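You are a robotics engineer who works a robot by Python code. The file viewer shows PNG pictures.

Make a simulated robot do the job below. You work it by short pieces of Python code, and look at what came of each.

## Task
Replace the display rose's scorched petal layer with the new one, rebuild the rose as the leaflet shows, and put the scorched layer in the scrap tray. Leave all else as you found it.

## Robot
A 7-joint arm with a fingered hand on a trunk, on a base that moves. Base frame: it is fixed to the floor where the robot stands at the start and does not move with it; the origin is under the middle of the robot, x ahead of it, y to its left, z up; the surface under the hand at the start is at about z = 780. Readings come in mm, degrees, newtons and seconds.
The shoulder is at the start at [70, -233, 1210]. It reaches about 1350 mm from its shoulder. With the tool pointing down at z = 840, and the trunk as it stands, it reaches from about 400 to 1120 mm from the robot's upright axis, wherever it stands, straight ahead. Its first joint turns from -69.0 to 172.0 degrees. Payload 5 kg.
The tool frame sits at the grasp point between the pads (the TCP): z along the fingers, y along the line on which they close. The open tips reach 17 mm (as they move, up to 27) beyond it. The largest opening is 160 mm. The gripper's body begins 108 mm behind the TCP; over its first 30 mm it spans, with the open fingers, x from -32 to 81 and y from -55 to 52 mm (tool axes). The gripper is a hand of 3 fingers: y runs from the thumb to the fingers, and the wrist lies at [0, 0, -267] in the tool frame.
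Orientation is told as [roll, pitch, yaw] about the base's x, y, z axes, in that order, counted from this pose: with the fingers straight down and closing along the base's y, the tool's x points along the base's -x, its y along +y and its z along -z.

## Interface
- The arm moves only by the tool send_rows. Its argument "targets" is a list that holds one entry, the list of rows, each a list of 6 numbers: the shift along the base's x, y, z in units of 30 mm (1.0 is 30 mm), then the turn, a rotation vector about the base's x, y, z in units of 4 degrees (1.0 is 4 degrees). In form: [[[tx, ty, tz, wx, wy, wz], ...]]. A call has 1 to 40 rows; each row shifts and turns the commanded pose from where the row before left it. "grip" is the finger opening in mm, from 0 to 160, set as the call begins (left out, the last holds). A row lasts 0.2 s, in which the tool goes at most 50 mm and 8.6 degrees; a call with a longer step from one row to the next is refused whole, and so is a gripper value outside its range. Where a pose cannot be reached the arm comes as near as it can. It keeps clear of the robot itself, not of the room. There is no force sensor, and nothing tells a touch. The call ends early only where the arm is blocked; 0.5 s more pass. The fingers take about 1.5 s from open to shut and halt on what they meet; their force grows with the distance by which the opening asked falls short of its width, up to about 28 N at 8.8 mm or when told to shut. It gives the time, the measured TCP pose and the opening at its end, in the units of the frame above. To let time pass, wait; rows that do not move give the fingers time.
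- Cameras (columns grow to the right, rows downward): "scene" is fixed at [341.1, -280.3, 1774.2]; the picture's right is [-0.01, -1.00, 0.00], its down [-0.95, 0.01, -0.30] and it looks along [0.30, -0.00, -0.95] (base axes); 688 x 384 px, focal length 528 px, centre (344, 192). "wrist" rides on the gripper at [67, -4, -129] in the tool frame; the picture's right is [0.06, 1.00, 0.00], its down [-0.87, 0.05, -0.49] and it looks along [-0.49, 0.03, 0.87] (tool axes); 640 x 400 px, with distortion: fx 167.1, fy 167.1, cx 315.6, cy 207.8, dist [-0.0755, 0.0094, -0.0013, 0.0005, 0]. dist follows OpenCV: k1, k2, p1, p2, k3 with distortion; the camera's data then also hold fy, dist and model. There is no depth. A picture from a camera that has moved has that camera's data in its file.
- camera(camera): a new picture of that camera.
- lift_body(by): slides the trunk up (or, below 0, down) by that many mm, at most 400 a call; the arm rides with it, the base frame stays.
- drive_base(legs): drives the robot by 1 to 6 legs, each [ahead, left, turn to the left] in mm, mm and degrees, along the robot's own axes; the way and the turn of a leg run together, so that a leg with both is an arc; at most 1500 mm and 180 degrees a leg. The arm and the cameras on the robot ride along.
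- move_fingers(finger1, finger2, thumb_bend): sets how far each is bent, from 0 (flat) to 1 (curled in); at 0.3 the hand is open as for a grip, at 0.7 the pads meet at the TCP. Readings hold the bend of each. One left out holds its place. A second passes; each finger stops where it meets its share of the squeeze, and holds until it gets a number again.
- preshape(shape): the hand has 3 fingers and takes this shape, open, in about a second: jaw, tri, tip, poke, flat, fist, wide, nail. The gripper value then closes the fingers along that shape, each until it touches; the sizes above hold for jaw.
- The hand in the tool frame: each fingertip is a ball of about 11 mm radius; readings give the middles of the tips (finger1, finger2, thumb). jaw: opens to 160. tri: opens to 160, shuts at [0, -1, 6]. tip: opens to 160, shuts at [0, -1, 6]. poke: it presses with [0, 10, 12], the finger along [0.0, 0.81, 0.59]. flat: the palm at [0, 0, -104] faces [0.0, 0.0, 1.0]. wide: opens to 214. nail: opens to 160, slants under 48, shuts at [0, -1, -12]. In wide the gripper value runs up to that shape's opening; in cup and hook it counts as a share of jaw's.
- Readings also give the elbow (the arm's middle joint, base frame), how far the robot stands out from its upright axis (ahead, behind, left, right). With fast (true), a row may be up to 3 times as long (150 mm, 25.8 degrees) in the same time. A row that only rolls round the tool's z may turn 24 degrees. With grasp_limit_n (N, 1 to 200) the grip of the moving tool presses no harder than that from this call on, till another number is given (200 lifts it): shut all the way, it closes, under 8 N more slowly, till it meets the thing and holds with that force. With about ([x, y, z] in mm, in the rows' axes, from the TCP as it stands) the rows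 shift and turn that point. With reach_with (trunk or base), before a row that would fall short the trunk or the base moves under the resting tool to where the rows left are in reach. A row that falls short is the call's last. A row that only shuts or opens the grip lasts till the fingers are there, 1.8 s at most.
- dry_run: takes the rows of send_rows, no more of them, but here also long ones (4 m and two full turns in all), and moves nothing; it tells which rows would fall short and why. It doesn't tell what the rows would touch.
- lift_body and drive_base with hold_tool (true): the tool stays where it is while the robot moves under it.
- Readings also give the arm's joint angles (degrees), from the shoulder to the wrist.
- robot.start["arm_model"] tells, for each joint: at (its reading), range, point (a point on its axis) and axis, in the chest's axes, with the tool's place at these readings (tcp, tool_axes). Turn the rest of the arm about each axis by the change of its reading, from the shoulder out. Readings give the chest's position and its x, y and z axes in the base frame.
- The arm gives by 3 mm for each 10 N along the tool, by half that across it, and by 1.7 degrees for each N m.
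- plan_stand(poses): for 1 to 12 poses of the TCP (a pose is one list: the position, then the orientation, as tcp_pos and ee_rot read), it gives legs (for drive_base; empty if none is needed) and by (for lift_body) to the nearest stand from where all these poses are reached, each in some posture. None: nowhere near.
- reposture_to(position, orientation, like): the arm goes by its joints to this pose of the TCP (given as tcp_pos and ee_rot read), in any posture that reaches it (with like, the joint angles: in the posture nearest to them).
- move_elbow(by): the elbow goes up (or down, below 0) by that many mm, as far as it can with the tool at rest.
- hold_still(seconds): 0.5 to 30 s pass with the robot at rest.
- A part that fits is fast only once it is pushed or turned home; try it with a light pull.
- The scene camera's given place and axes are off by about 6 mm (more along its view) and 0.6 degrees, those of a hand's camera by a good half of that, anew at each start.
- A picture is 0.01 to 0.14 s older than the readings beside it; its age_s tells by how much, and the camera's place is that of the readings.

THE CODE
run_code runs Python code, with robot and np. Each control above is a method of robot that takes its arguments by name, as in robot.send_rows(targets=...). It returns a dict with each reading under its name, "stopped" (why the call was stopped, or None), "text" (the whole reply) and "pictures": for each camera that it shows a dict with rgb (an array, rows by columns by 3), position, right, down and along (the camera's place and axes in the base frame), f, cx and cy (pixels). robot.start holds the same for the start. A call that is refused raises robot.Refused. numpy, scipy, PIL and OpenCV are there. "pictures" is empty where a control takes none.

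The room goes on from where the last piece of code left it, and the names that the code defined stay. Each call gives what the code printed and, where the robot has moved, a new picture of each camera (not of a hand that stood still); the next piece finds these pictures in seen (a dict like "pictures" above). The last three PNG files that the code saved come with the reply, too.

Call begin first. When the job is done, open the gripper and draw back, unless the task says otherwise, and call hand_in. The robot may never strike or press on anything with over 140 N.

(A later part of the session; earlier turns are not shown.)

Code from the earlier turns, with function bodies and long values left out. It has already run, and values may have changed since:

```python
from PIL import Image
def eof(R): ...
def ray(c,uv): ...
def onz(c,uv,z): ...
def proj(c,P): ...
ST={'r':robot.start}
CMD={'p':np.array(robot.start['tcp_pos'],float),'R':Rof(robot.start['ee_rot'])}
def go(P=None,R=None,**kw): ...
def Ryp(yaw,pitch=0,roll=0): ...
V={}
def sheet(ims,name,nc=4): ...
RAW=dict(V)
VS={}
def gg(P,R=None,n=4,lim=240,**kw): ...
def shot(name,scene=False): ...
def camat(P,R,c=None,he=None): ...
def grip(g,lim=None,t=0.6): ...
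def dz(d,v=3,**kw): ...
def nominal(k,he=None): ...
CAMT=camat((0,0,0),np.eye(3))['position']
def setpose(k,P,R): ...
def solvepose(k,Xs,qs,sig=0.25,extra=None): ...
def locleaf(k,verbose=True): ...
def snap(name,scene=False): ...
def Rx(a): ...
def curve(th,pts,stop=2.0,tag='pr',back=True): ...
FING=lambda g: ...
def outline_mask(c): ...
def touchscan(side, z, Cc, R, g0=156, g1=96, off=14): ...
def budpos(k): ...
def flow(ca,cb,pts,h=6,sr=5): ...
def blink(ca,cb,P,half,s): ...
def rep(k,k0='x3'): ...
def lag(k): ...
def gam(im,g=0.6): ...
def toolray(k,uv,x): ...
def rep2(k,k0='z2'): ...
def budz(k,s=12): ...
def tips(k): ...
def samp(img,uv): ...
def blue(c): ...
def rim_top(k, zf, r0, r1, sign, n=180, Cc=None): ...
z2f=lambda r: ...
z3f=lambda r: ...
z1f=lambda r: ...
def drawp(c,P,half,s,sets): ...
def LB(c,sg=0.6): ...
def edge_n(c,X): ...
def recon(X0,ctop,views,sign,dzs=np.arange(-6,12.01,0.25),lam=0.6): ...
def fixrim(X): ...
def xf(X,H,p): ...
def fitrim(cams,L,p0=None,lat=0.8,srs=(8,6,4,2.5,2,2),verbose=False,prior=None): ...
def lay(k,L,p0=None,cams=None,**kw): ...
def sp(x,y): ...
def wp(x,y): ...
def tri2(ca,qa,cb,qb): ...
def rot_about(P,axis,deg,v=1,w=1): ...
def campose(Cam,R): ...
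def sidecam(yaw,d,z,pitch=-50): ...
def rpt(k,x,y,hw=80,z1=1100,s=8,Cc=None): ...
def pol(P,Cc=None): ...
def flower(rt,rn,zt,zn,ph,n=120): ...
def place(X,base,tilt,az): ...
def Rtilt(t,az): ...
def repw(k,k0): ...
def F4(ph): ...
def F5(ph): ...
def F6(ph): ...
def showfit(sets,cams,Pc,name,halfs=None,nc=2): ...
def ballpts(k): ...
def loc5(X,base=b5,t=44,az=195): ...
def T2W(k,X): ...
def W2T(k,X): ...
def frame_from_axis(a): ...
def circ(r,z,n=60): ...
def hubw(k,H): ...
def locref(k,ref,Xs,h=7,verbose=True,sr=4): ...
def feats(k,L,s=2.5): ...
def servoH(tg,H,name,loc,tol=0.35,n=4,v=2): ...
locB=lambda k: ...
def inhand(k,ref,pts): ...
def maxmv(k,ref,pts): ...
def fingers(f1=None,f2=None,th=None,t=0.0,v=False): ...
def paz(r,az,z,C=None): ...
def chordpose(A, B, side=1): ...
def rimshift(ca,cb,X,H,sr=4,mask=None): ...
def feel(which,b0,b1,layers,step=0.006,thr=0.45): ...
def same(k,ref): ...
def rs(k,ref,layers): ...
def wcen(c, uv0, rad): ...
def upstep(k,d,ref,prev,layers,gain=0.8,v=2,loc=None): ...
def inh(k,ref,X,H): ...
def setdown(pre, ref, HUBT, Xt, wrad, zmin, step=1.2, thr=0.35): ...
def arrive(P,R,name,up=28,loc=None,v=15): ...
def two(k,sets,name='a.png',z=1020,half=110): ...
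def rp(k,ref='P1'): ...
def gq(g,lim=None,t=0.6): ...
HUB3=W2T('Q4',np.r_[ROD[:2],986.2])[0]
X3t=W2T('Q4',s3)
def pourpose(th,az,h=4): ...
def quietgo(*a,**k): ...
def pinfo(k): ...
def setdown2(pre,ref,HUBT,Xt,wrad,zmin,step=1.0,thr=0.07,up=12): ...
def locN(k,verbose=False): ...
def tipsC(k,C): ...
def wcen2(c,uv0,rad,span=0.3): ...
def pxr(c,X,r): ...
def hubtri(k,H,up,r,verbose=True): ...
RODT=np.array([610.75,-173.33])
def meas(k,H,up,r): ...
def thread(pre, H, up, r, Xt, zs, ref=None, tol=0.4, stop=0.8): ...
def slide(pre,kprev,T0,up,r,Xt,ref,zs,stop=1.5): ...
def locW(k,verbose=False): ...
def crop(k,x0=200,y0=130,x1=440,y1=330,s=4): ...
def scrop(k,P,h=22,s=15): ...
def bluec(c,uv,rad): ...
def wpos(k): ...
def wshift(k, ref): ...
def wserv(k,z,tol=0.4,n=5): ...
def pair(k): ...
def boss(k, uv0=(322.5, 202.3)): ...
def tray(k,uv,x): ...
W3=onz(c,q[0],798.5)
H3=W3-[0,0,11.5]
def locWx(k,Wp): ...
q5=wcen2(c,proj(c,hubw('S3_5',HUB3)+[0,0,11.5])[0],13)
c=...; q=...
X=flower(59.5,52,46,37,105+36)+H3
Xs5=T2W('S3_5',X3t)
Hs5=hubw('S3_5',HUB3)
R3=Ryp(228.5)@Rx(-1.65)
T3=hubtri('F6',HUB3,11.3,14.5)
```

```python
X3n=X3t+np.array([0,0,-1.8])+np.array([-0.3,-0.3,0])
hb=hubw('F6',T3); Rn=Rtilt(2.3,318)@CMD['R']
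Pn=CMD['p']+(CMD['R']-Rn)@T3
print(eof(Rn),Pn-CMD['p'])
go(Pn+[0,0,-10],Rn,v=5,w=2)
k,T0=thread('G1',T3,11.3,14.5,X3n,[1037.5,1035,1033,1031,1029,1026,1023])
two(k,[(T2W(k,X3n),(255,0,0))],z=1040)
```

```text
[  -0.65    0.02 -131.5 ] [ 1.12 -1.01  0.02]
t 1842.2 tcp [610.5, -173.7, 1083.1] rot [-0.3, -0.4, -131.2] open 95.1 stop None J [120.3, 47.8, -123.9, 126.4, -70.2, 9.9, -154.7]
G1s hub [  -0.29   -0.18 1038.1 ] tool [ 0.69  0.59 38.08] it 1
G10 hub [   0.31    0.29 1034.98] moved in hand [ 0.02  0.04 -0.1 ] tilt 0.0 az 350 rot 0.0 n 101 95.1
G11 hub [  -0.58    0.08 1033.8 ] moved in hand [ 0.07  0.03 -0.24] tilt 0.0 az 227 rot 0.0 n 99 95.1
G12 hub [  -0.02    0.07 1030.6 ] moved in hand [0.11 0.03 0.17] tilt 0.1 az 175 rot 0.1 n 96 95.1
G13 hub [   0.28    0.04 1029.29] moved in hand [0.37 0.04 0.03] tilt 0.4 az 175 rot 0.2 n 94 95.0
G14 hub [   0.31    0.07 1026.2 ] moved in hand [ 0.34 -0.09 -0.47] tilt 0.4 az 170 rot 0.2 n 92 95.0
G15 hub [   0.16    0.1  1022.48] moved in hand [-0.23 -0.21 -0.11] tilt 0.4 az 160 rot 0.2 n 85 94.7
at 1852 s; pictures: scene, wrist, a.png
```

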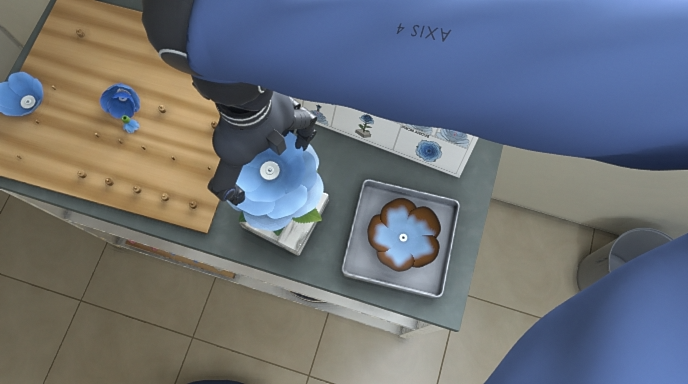

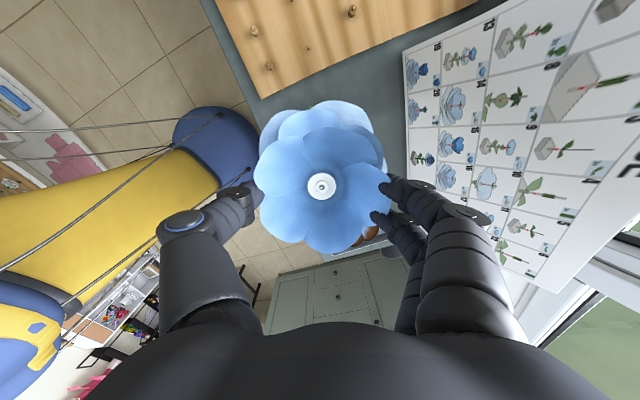

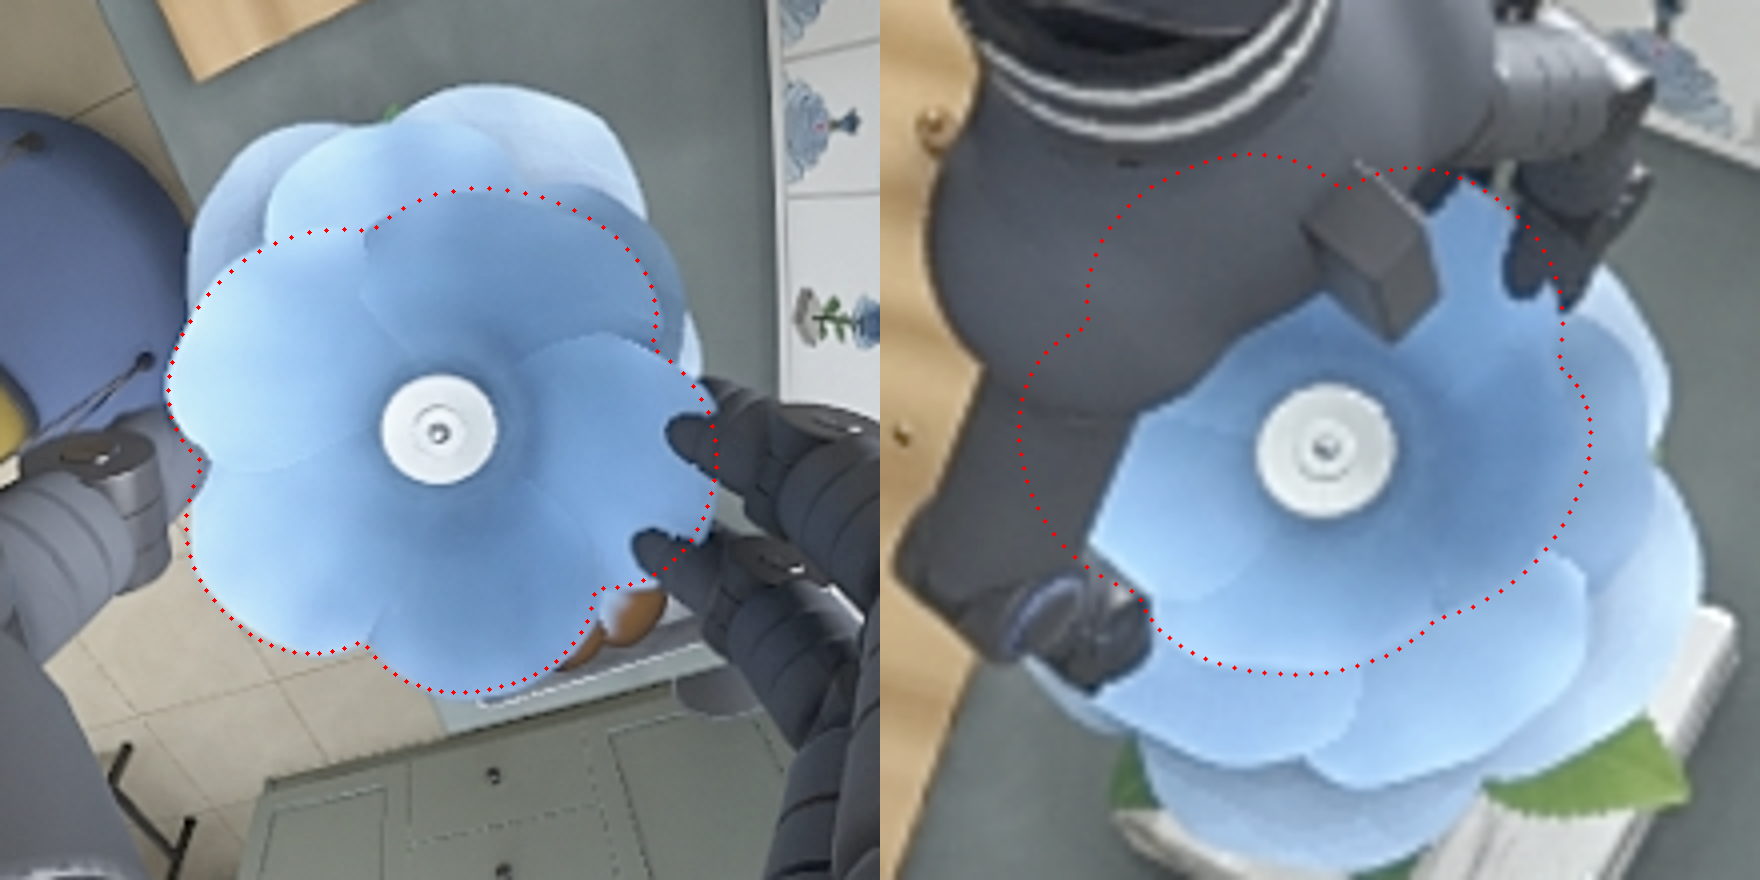

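```python
k=slide('G2',k,T0,11.3,14.5,X3n,'G1s',[1017,1010,1003,997,993])
two(k,[(T2W(k,X3n),(255,0,0))],z=1020); print(tips(k))
```

```text
G20 no leaflet
G20 hub [  20.06   26.91 1099.86] dpx [0.18 0.45] tilt 1.0 az 65 rot 0.6 n 14 94.6
Traceback (most recent call last):
  File "code216", line 4, in slide
    e=np.r_[RODT,z]-T2W(k,T0)[0]; e[:2]*=0.7; quietgo(CMD['p']+e,None,v=2.5)
                                              ~~~~~~~^^^^^^^^^^^^^^^^^^^^^^^
  File "code203", line 3, in quietgo
    with contextlib.redirect_stdout(io.StringIO()): return go(*a,quiet=True,**k)
                                                           ~~^^^^^^^^^^^^^^^^^^^
  File "code3", line 34, in go
    def go(P=None,R=None,**kw): return path([(P,R)],**kw)
                                       ~~~~^^^^^^^^^^^^^^
  File "code3", line 28, in path
    upd(r);print(r['text']);sync();raise RuntimeError('stopped')
                                   ^^^^^^^^^^^^^^^^^^^^^^^^^^^^^
RuntimeError: stopped
at 1862 s; pictures: scene, wrist
```

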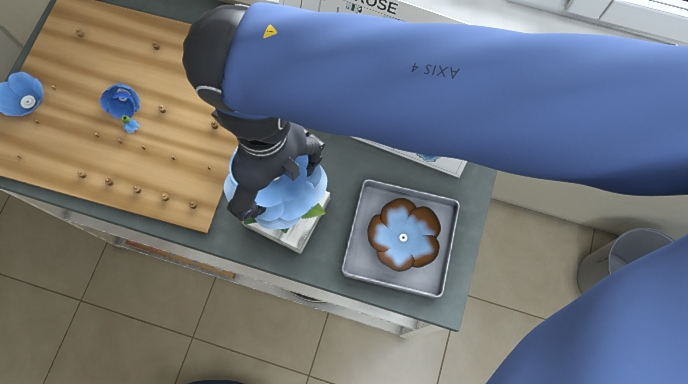

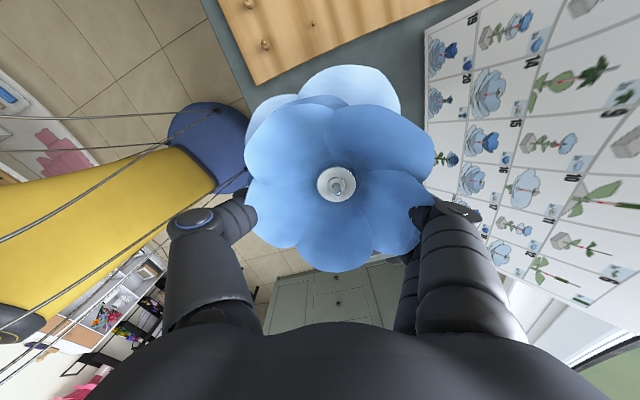

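```python
r=ST['r']; print(r['text']); print(CMD['p'],eof(CMD['R']))
print(RAW['G20']['r']['tcp_pos'],V['G20']['tcp'],RAW['G15']['r']['tcp_pos'],V['G15']['tcp'])
Image.fromarray(seen['scene']['rgb'][90:280,190:350]).resize((960,1140),Image.BICUBIC).save('a.png')
```

```text
time_s: 1861.9
tcp_pos: [594.8, -187.0, 1008.2]
ee_rot: [-0.9, 0.1, -130.5]
opening: 72.4
shape: jaw
bend: [0.53, 0.51, 0.51]
fingertips: [[14.9, 45.7, 5.1], [-15.2, 49.5, 6.7], [-0.5, -46.3, 3.9]]
joint angles: [114.3, 49.4, -126.5, 126.7, -66.6, 2.9, -156.9]
elbow: [431.5, -539.0, 1537.5]
joints allow a turn about the tool's z of: [330.0, -10.0]
trunk travel left (down, up): [-789.0, 151.0]
robot x, y, heading: [3.6, 99.0, -0.3]
stands out: [680.0, 280.0, 280.0, 742.0]
chest position: [5.2, 95.4, 1397.7]
chest axes: [[1.0, -0.0032, -0.0032], [0.0032, 1.0, 0.0041], [0.0032, -0.0041, 1.0]]
stopped in row 34: the arm was blocked; the commanded pose is now the measured one
[ 594.8 -187.  1008.2] [  -0.9    0.1 -130.5]
[609.1, -174.3, 1055.4] [ 630.19 -146.48 1137.94] [611.9, -174.6, 1060.4] [ 610.67 -173.38 1060.45]
at 1862 s; pictures: a.png
```

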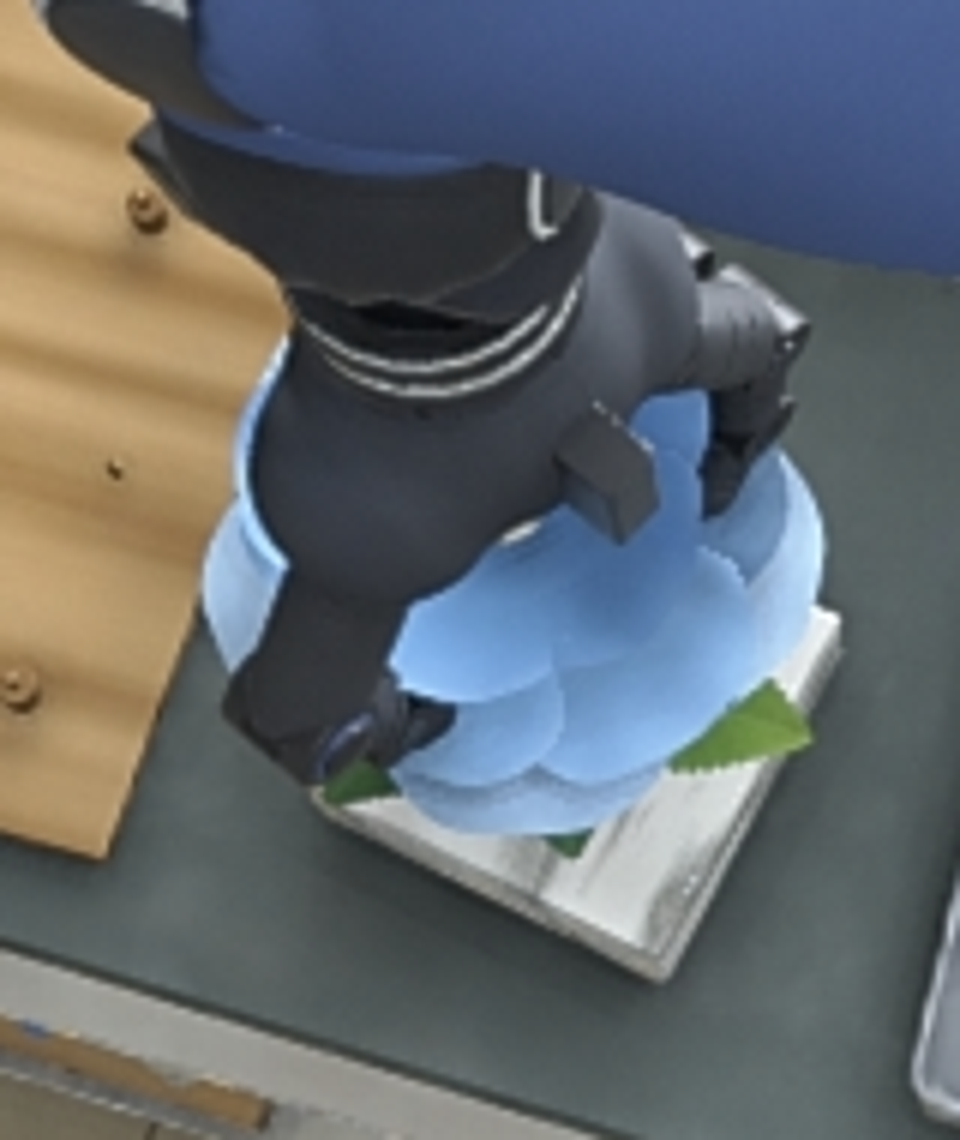

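```python
TH3=T0.copy()
ref=V['G15']; T0=np.array([67.,-4,-129])
for i in range(3):
    c=camat(ref['tcp'],ref['R'],RAW['G15']); T0=T0+ref['R'].T@(np.array(ref['position'])-np.array(c['position']))
print(T0,CAMT,np.array(camat(V['E8']['tcp'],V['E8']['R'],RAW['E8'])['position'])-V['E8']['position'])
T0_CAM=T0.copy()
setpose('G20',*nominal('G20')); print(lag('G20'))
snap('H0',True); locleaf('H0'); print(tips('H0'))
c=V['H0']; q=wcen2(c,(336,185),18.5); print(q)
d=ray(c,q[0]); print('washer dist',29/q[1][0]*167, [ (z,onz(c,q[0],z)) for z in (1000,1010,1020,1030)])
def sc(k,box=(205,120,345,270),s=6): return Image.fromarray(VS[k]['rgb'][box[1]:box[3],box[0]:box[2]]).resize(((box[2]-box[0])*s,(box[3]-box[1])*s),Image.BICUBIC)
sheet([sc('G15'),sc('H0')],'a.png',2)
crop('H0',220,50,460,290,5).save('b.png')
```

```text
[  67.09   -3.93 -127.98] [  64.49   -8.43 -131.34] [0. 0. 0.]
[ 610.11 -173.04 1054.8 ]
H0 n 43 tcp [ 594.25 -184.91 1012.68] rot [  -0.87    0.31 -130.54] sd [0.23 0.26 0.29] rms 0.13
[(41.2, 313, 1007.0), (56.4, 282, 1005.2), (54.7, 161, 1009.5)]
(array([336.41, 182.36]), array([36., 48.]))
washer dist 134.5239914536083 [(1000, array([ 610.9 , -185.38, 1000.  ])), (1010, array([ 612.28, -181.7 , 1010.  ])), (1020, array([ 613.65, -178.02, 1020.  ])), (1030, array([ 615.03, -174.35, 1030.  ]))]
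at 1865 s; pictures: a.png, b.png
```

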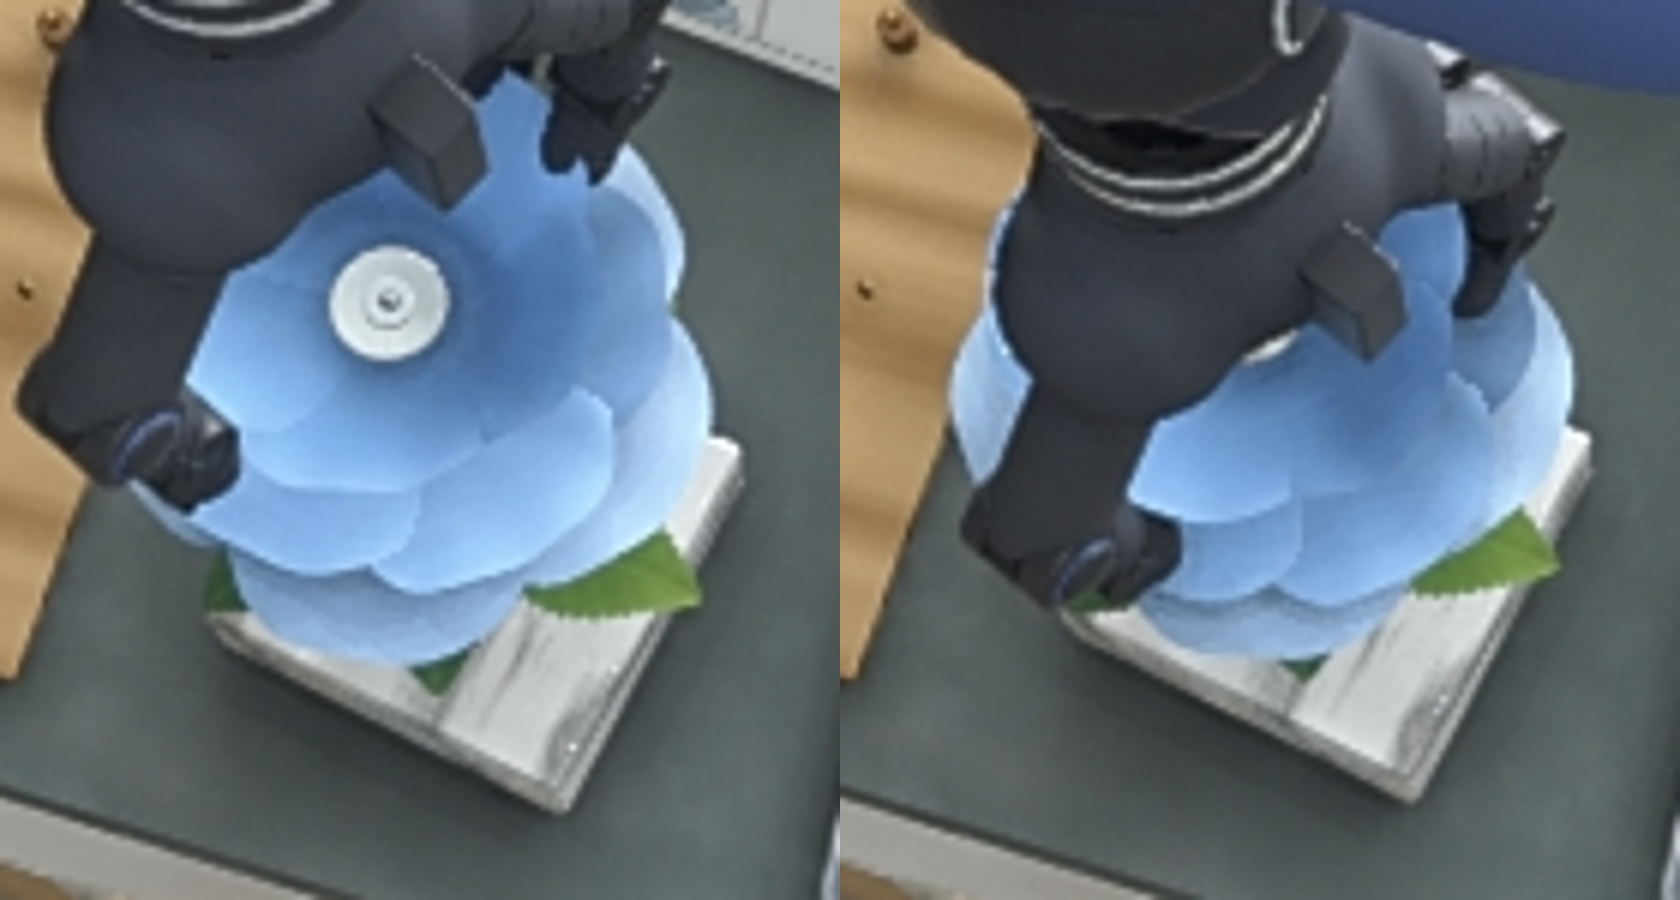

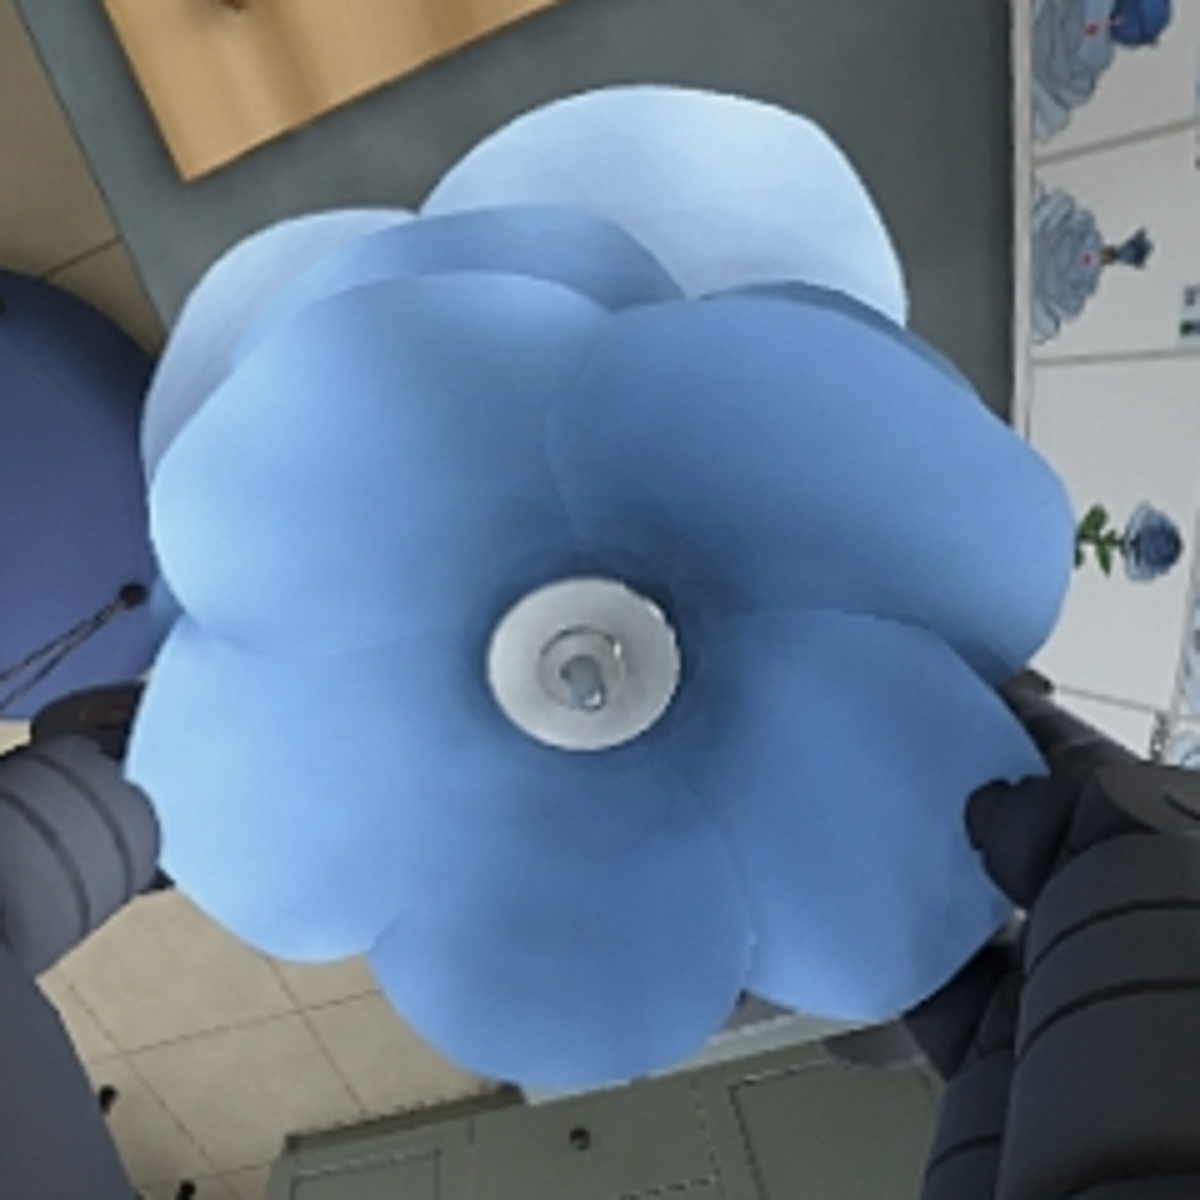

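```python
def safe_e(e,m=9):
    assert np.abs(e).max()<m, e
    return e
def st(k):
    shot(k,True); lag(k); r=ST['r']; print(k,V[k]['tcp'],r['tcp_pos'],r['opening'],r['bend'],tips(k))
quietgo(CMD['p']+[1.5,1,4],None,v=1.5); st('H1')
quietgo(CMD['p']+[2,1,3],None,v=1.5); st('H2')
sheet([sc('H1'),sc('H2')],'a.png',2)
sheet([crop(k,220,50,460,290,3) for k in ('H1','H2')],'b.png',2)
```

```text
H1 [ 594.62 -184.14 1014.52] [595.0, -186.0, 1014.3] 85.2 [0.49, 0.49, 0.49] [(49.1, 315, 1006.9), (59.6, 285, 1007.4), (63.2, 156, 1011.2)]
H2 [ 598.02 -182.8  1012.97] [598.2, -183.2, 1013.0] 83.0 [0.51, 0.5, 0.48] [(45.9, 319, 1005.6), (56.3, 287, 1004.8), (61.2, 154, 1008.6)]
at 1872 s; pictures: scene, wrist, a.png, b.png
```

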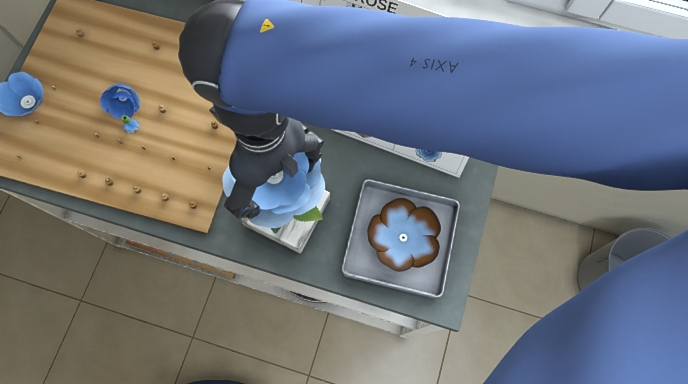

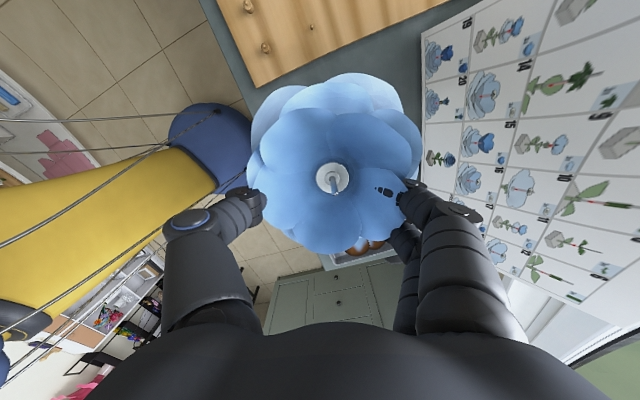

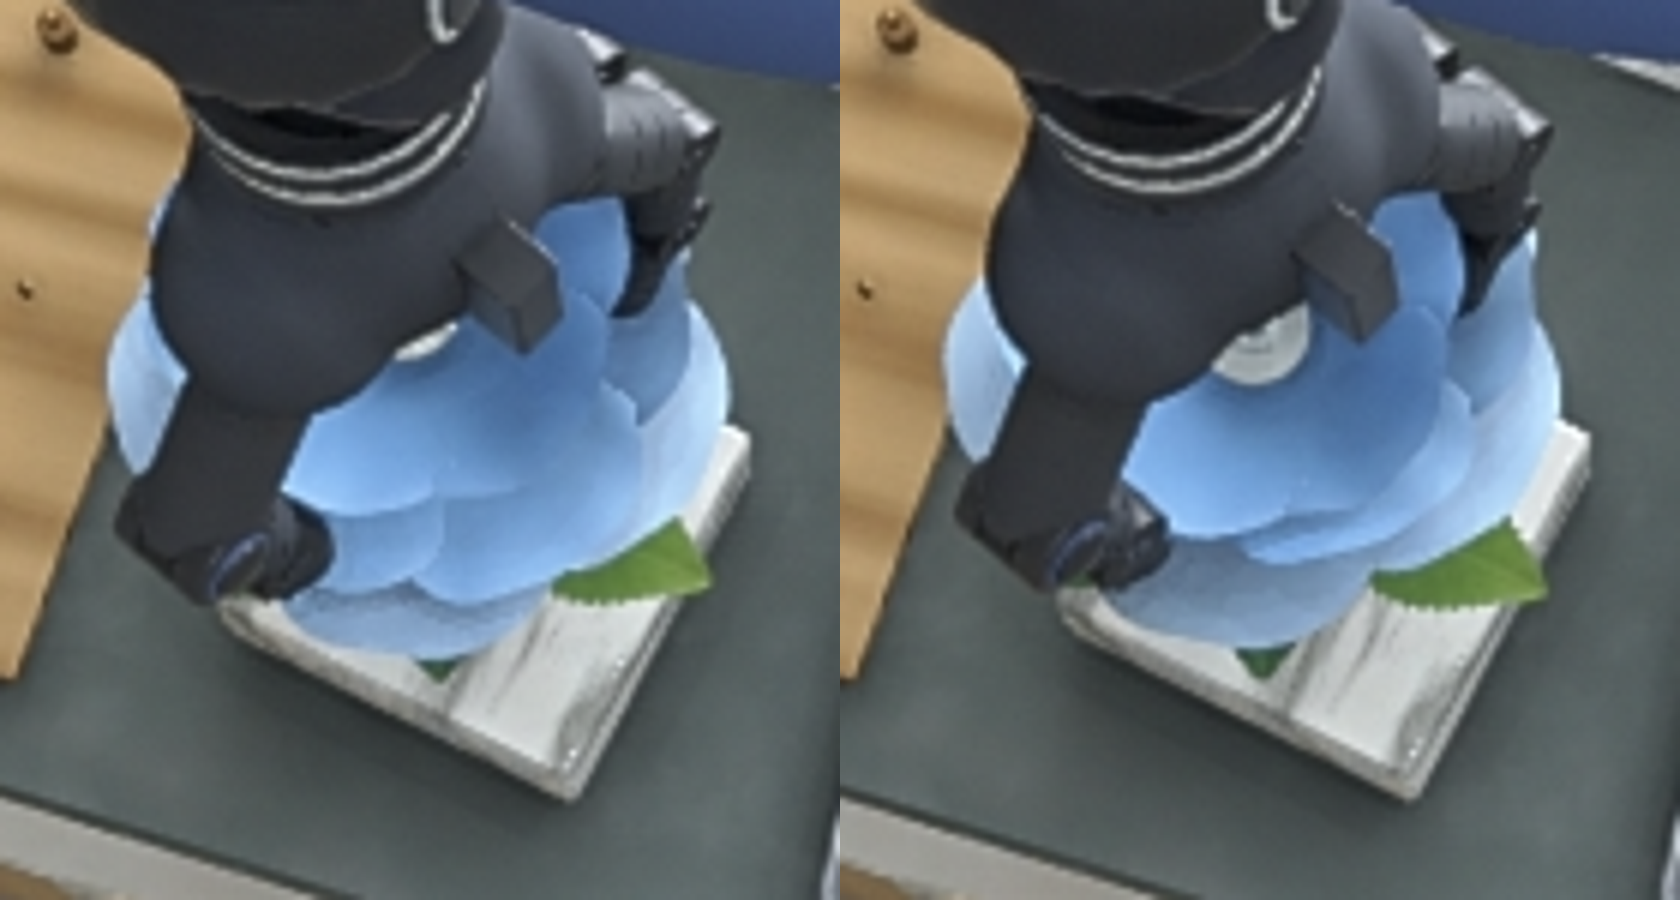

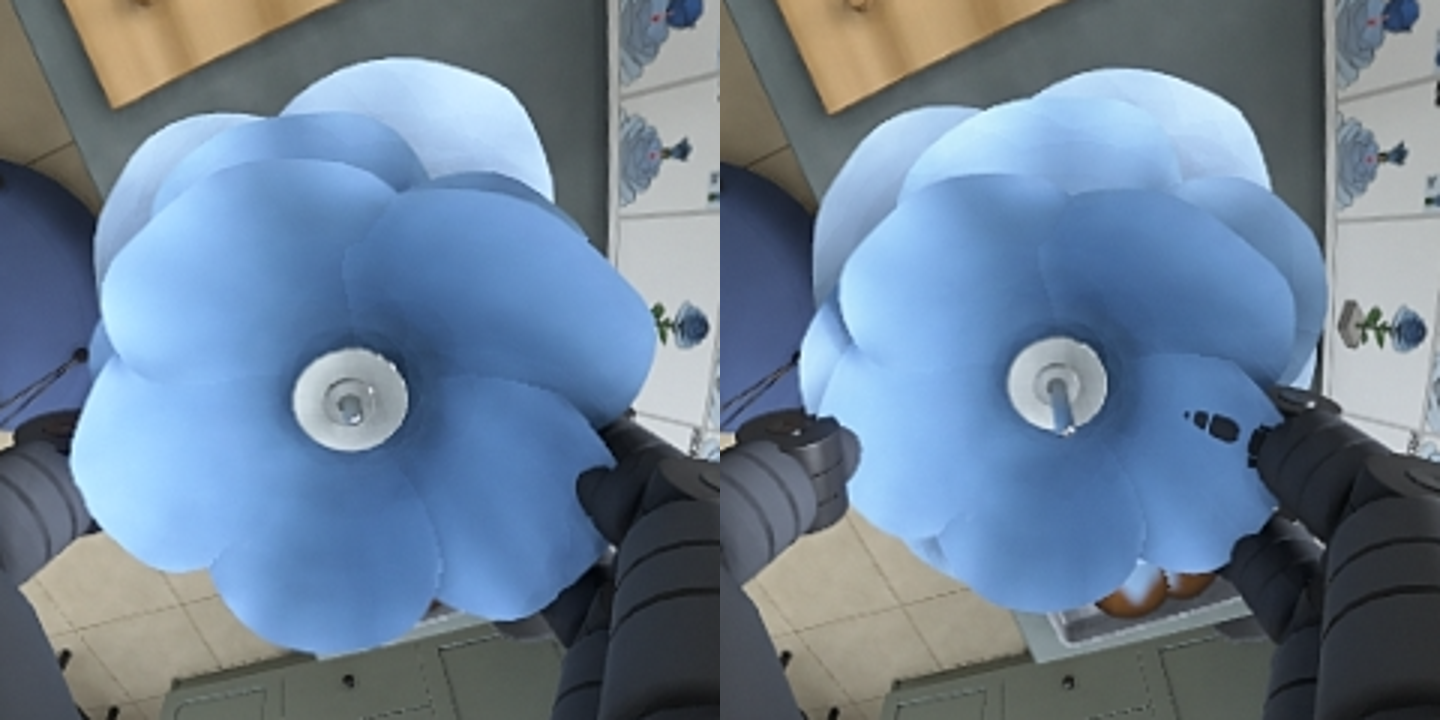

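```python
fingers(th=0.44); st('H3')
quietgo(CMD['p']+[0.5,0.5,3],None,v=1.5); fingers(th=0.40); st('H4')
sheet([sc('H3'),sc('H4')],'a.png',2)
sheet([crop(k,220,50,460,290,3) for k in ('H3','H4')],'b.png',2)
```

```text
H3 [ 597.96 -182.21 1013.4 ] [598.5, -182.9, 1013.4] 99.8 [0.51, 0.5, 0.45] [(45.4, 320, 1006.0), (55.7, 287, 1005.1), (69.0, 152, 1009.2)]
H4 [ 598.62 -182.41 1016.07] [599.0, -183.9, 1015.5] 108.1 [0.51, 0.5, 0.42] [(46.0, 320, 1008.7), (56.0, 288, 1007.8), (76.9, 150, 1011.9)]
at 1877 s; pictures: scene, wrist, a.png, b.png
```

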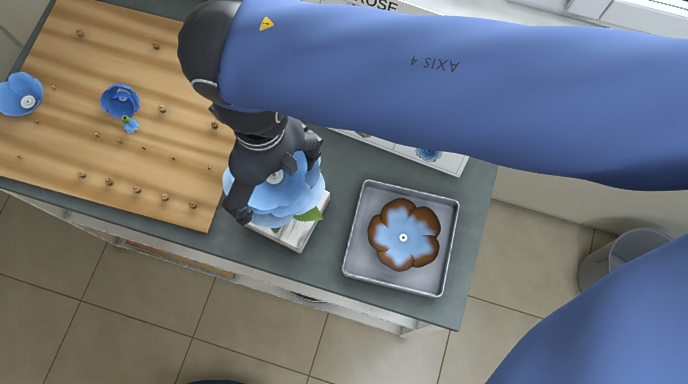

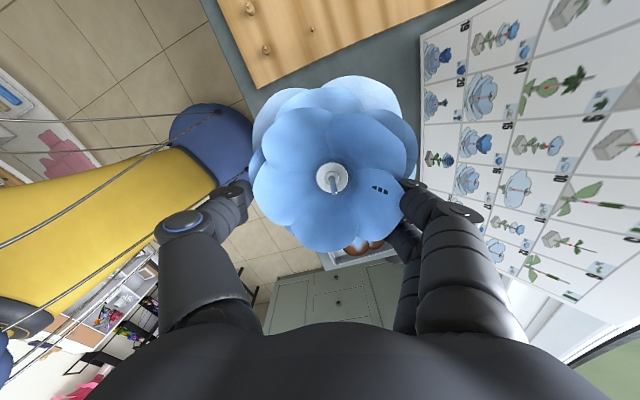

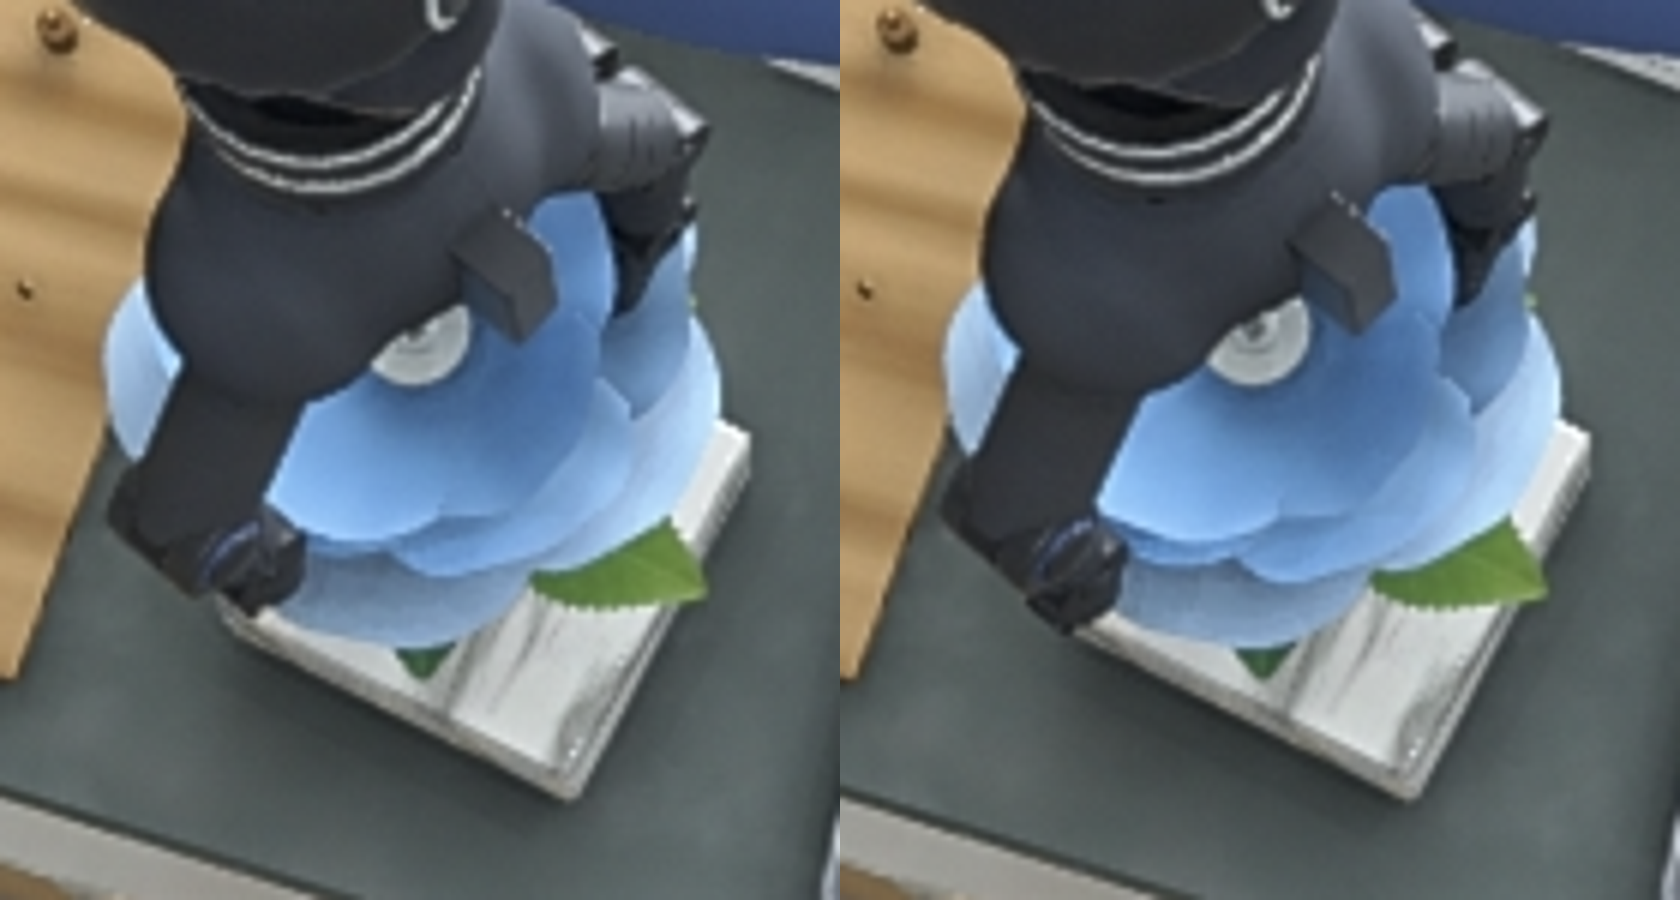

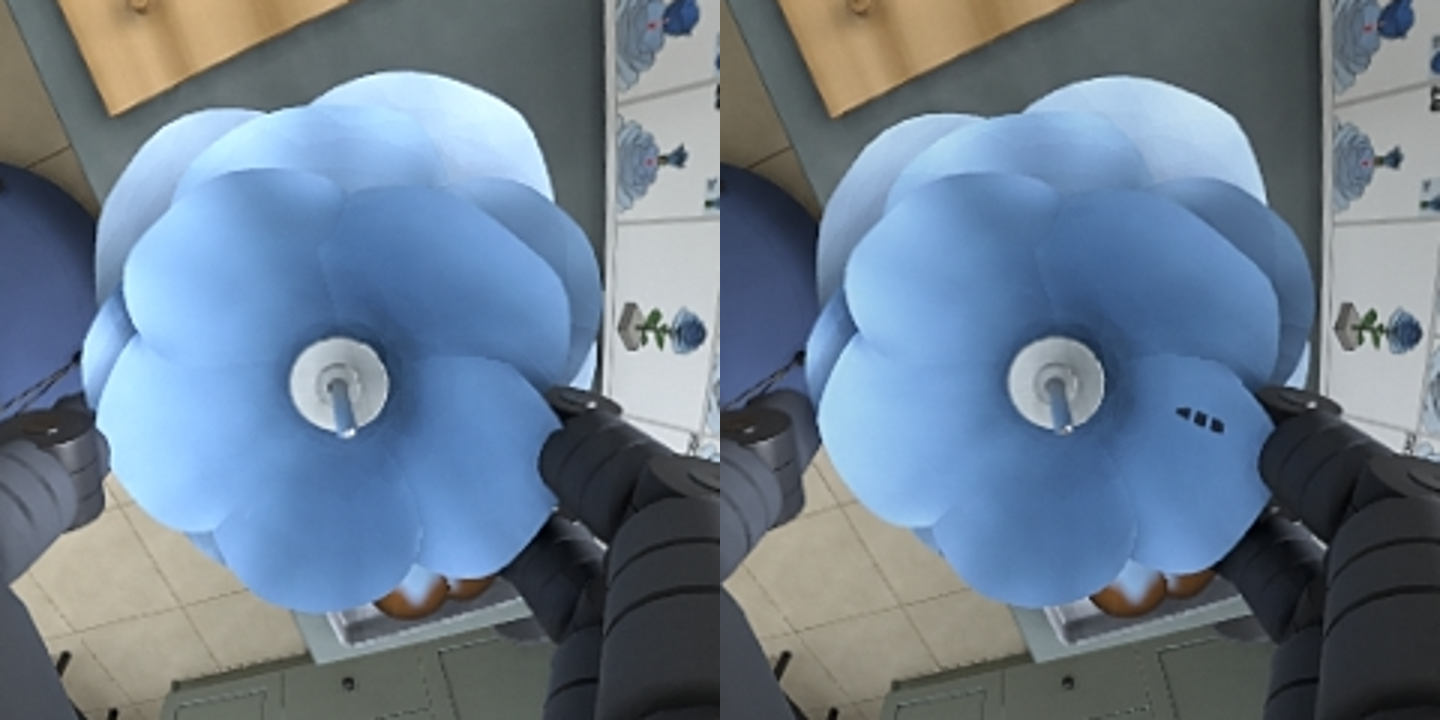

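```python
ims=[];ims2=[]
for i,(a,b) in enumerate([(0.49,0.495),(0.475,0.485),(0.46,0.475),(0.445,0.46)]):
    fingers(f1=a,f2=b); quietgo(CMD['p']+[0.3,0.3,3],None,v=1.5); k='H%d'%(5+i); st(k); ims.append(sc(k,s=4)); ims2.append(crop(k,220,50,460,290,3))
sheet(ims,'a.png',2); sheet(ims2,'b.png',2)
```

```text
H5 [ 598.97 -182.01 1018.94] [599.1, -184.0, 1018.8] 114.4 [0.49, 0.49, 0.41] [(49.1, 320, 1012.3), (57.8, 289, 1011.8), (80.9, 149, 1015.7)]
H6 [ 598.96 -181.11 1021.84] [599.2, -182.0, 1021.8] 117.8 [0.47, 0.48, 0.41] [(52.2, 322, 1014.7), (58.7, 291, 1015.2), (81.3, 149, 1018.9)]
H7 [ 599.26 -180.92 1025.16] [599.9, -181.2, 1025.8] 119.4 [0.46, 0.47, 0.4] [(54.5, 322, 1018.1), (59.3, 292, 1017.3), (81.2, 149, 1022.1)]
H8 [ 599.96 -180.23 1028.26] [600.6, -182.3, 1027.8] 121.8 [0.45, 0.46, 0.4] [(57.3, 323, 1021.0), (61.8, 293, 1020.0), (79.9, 148, 1025.1)]
at 1887 s; pictures: scene, wrist, a.png, b.png
```

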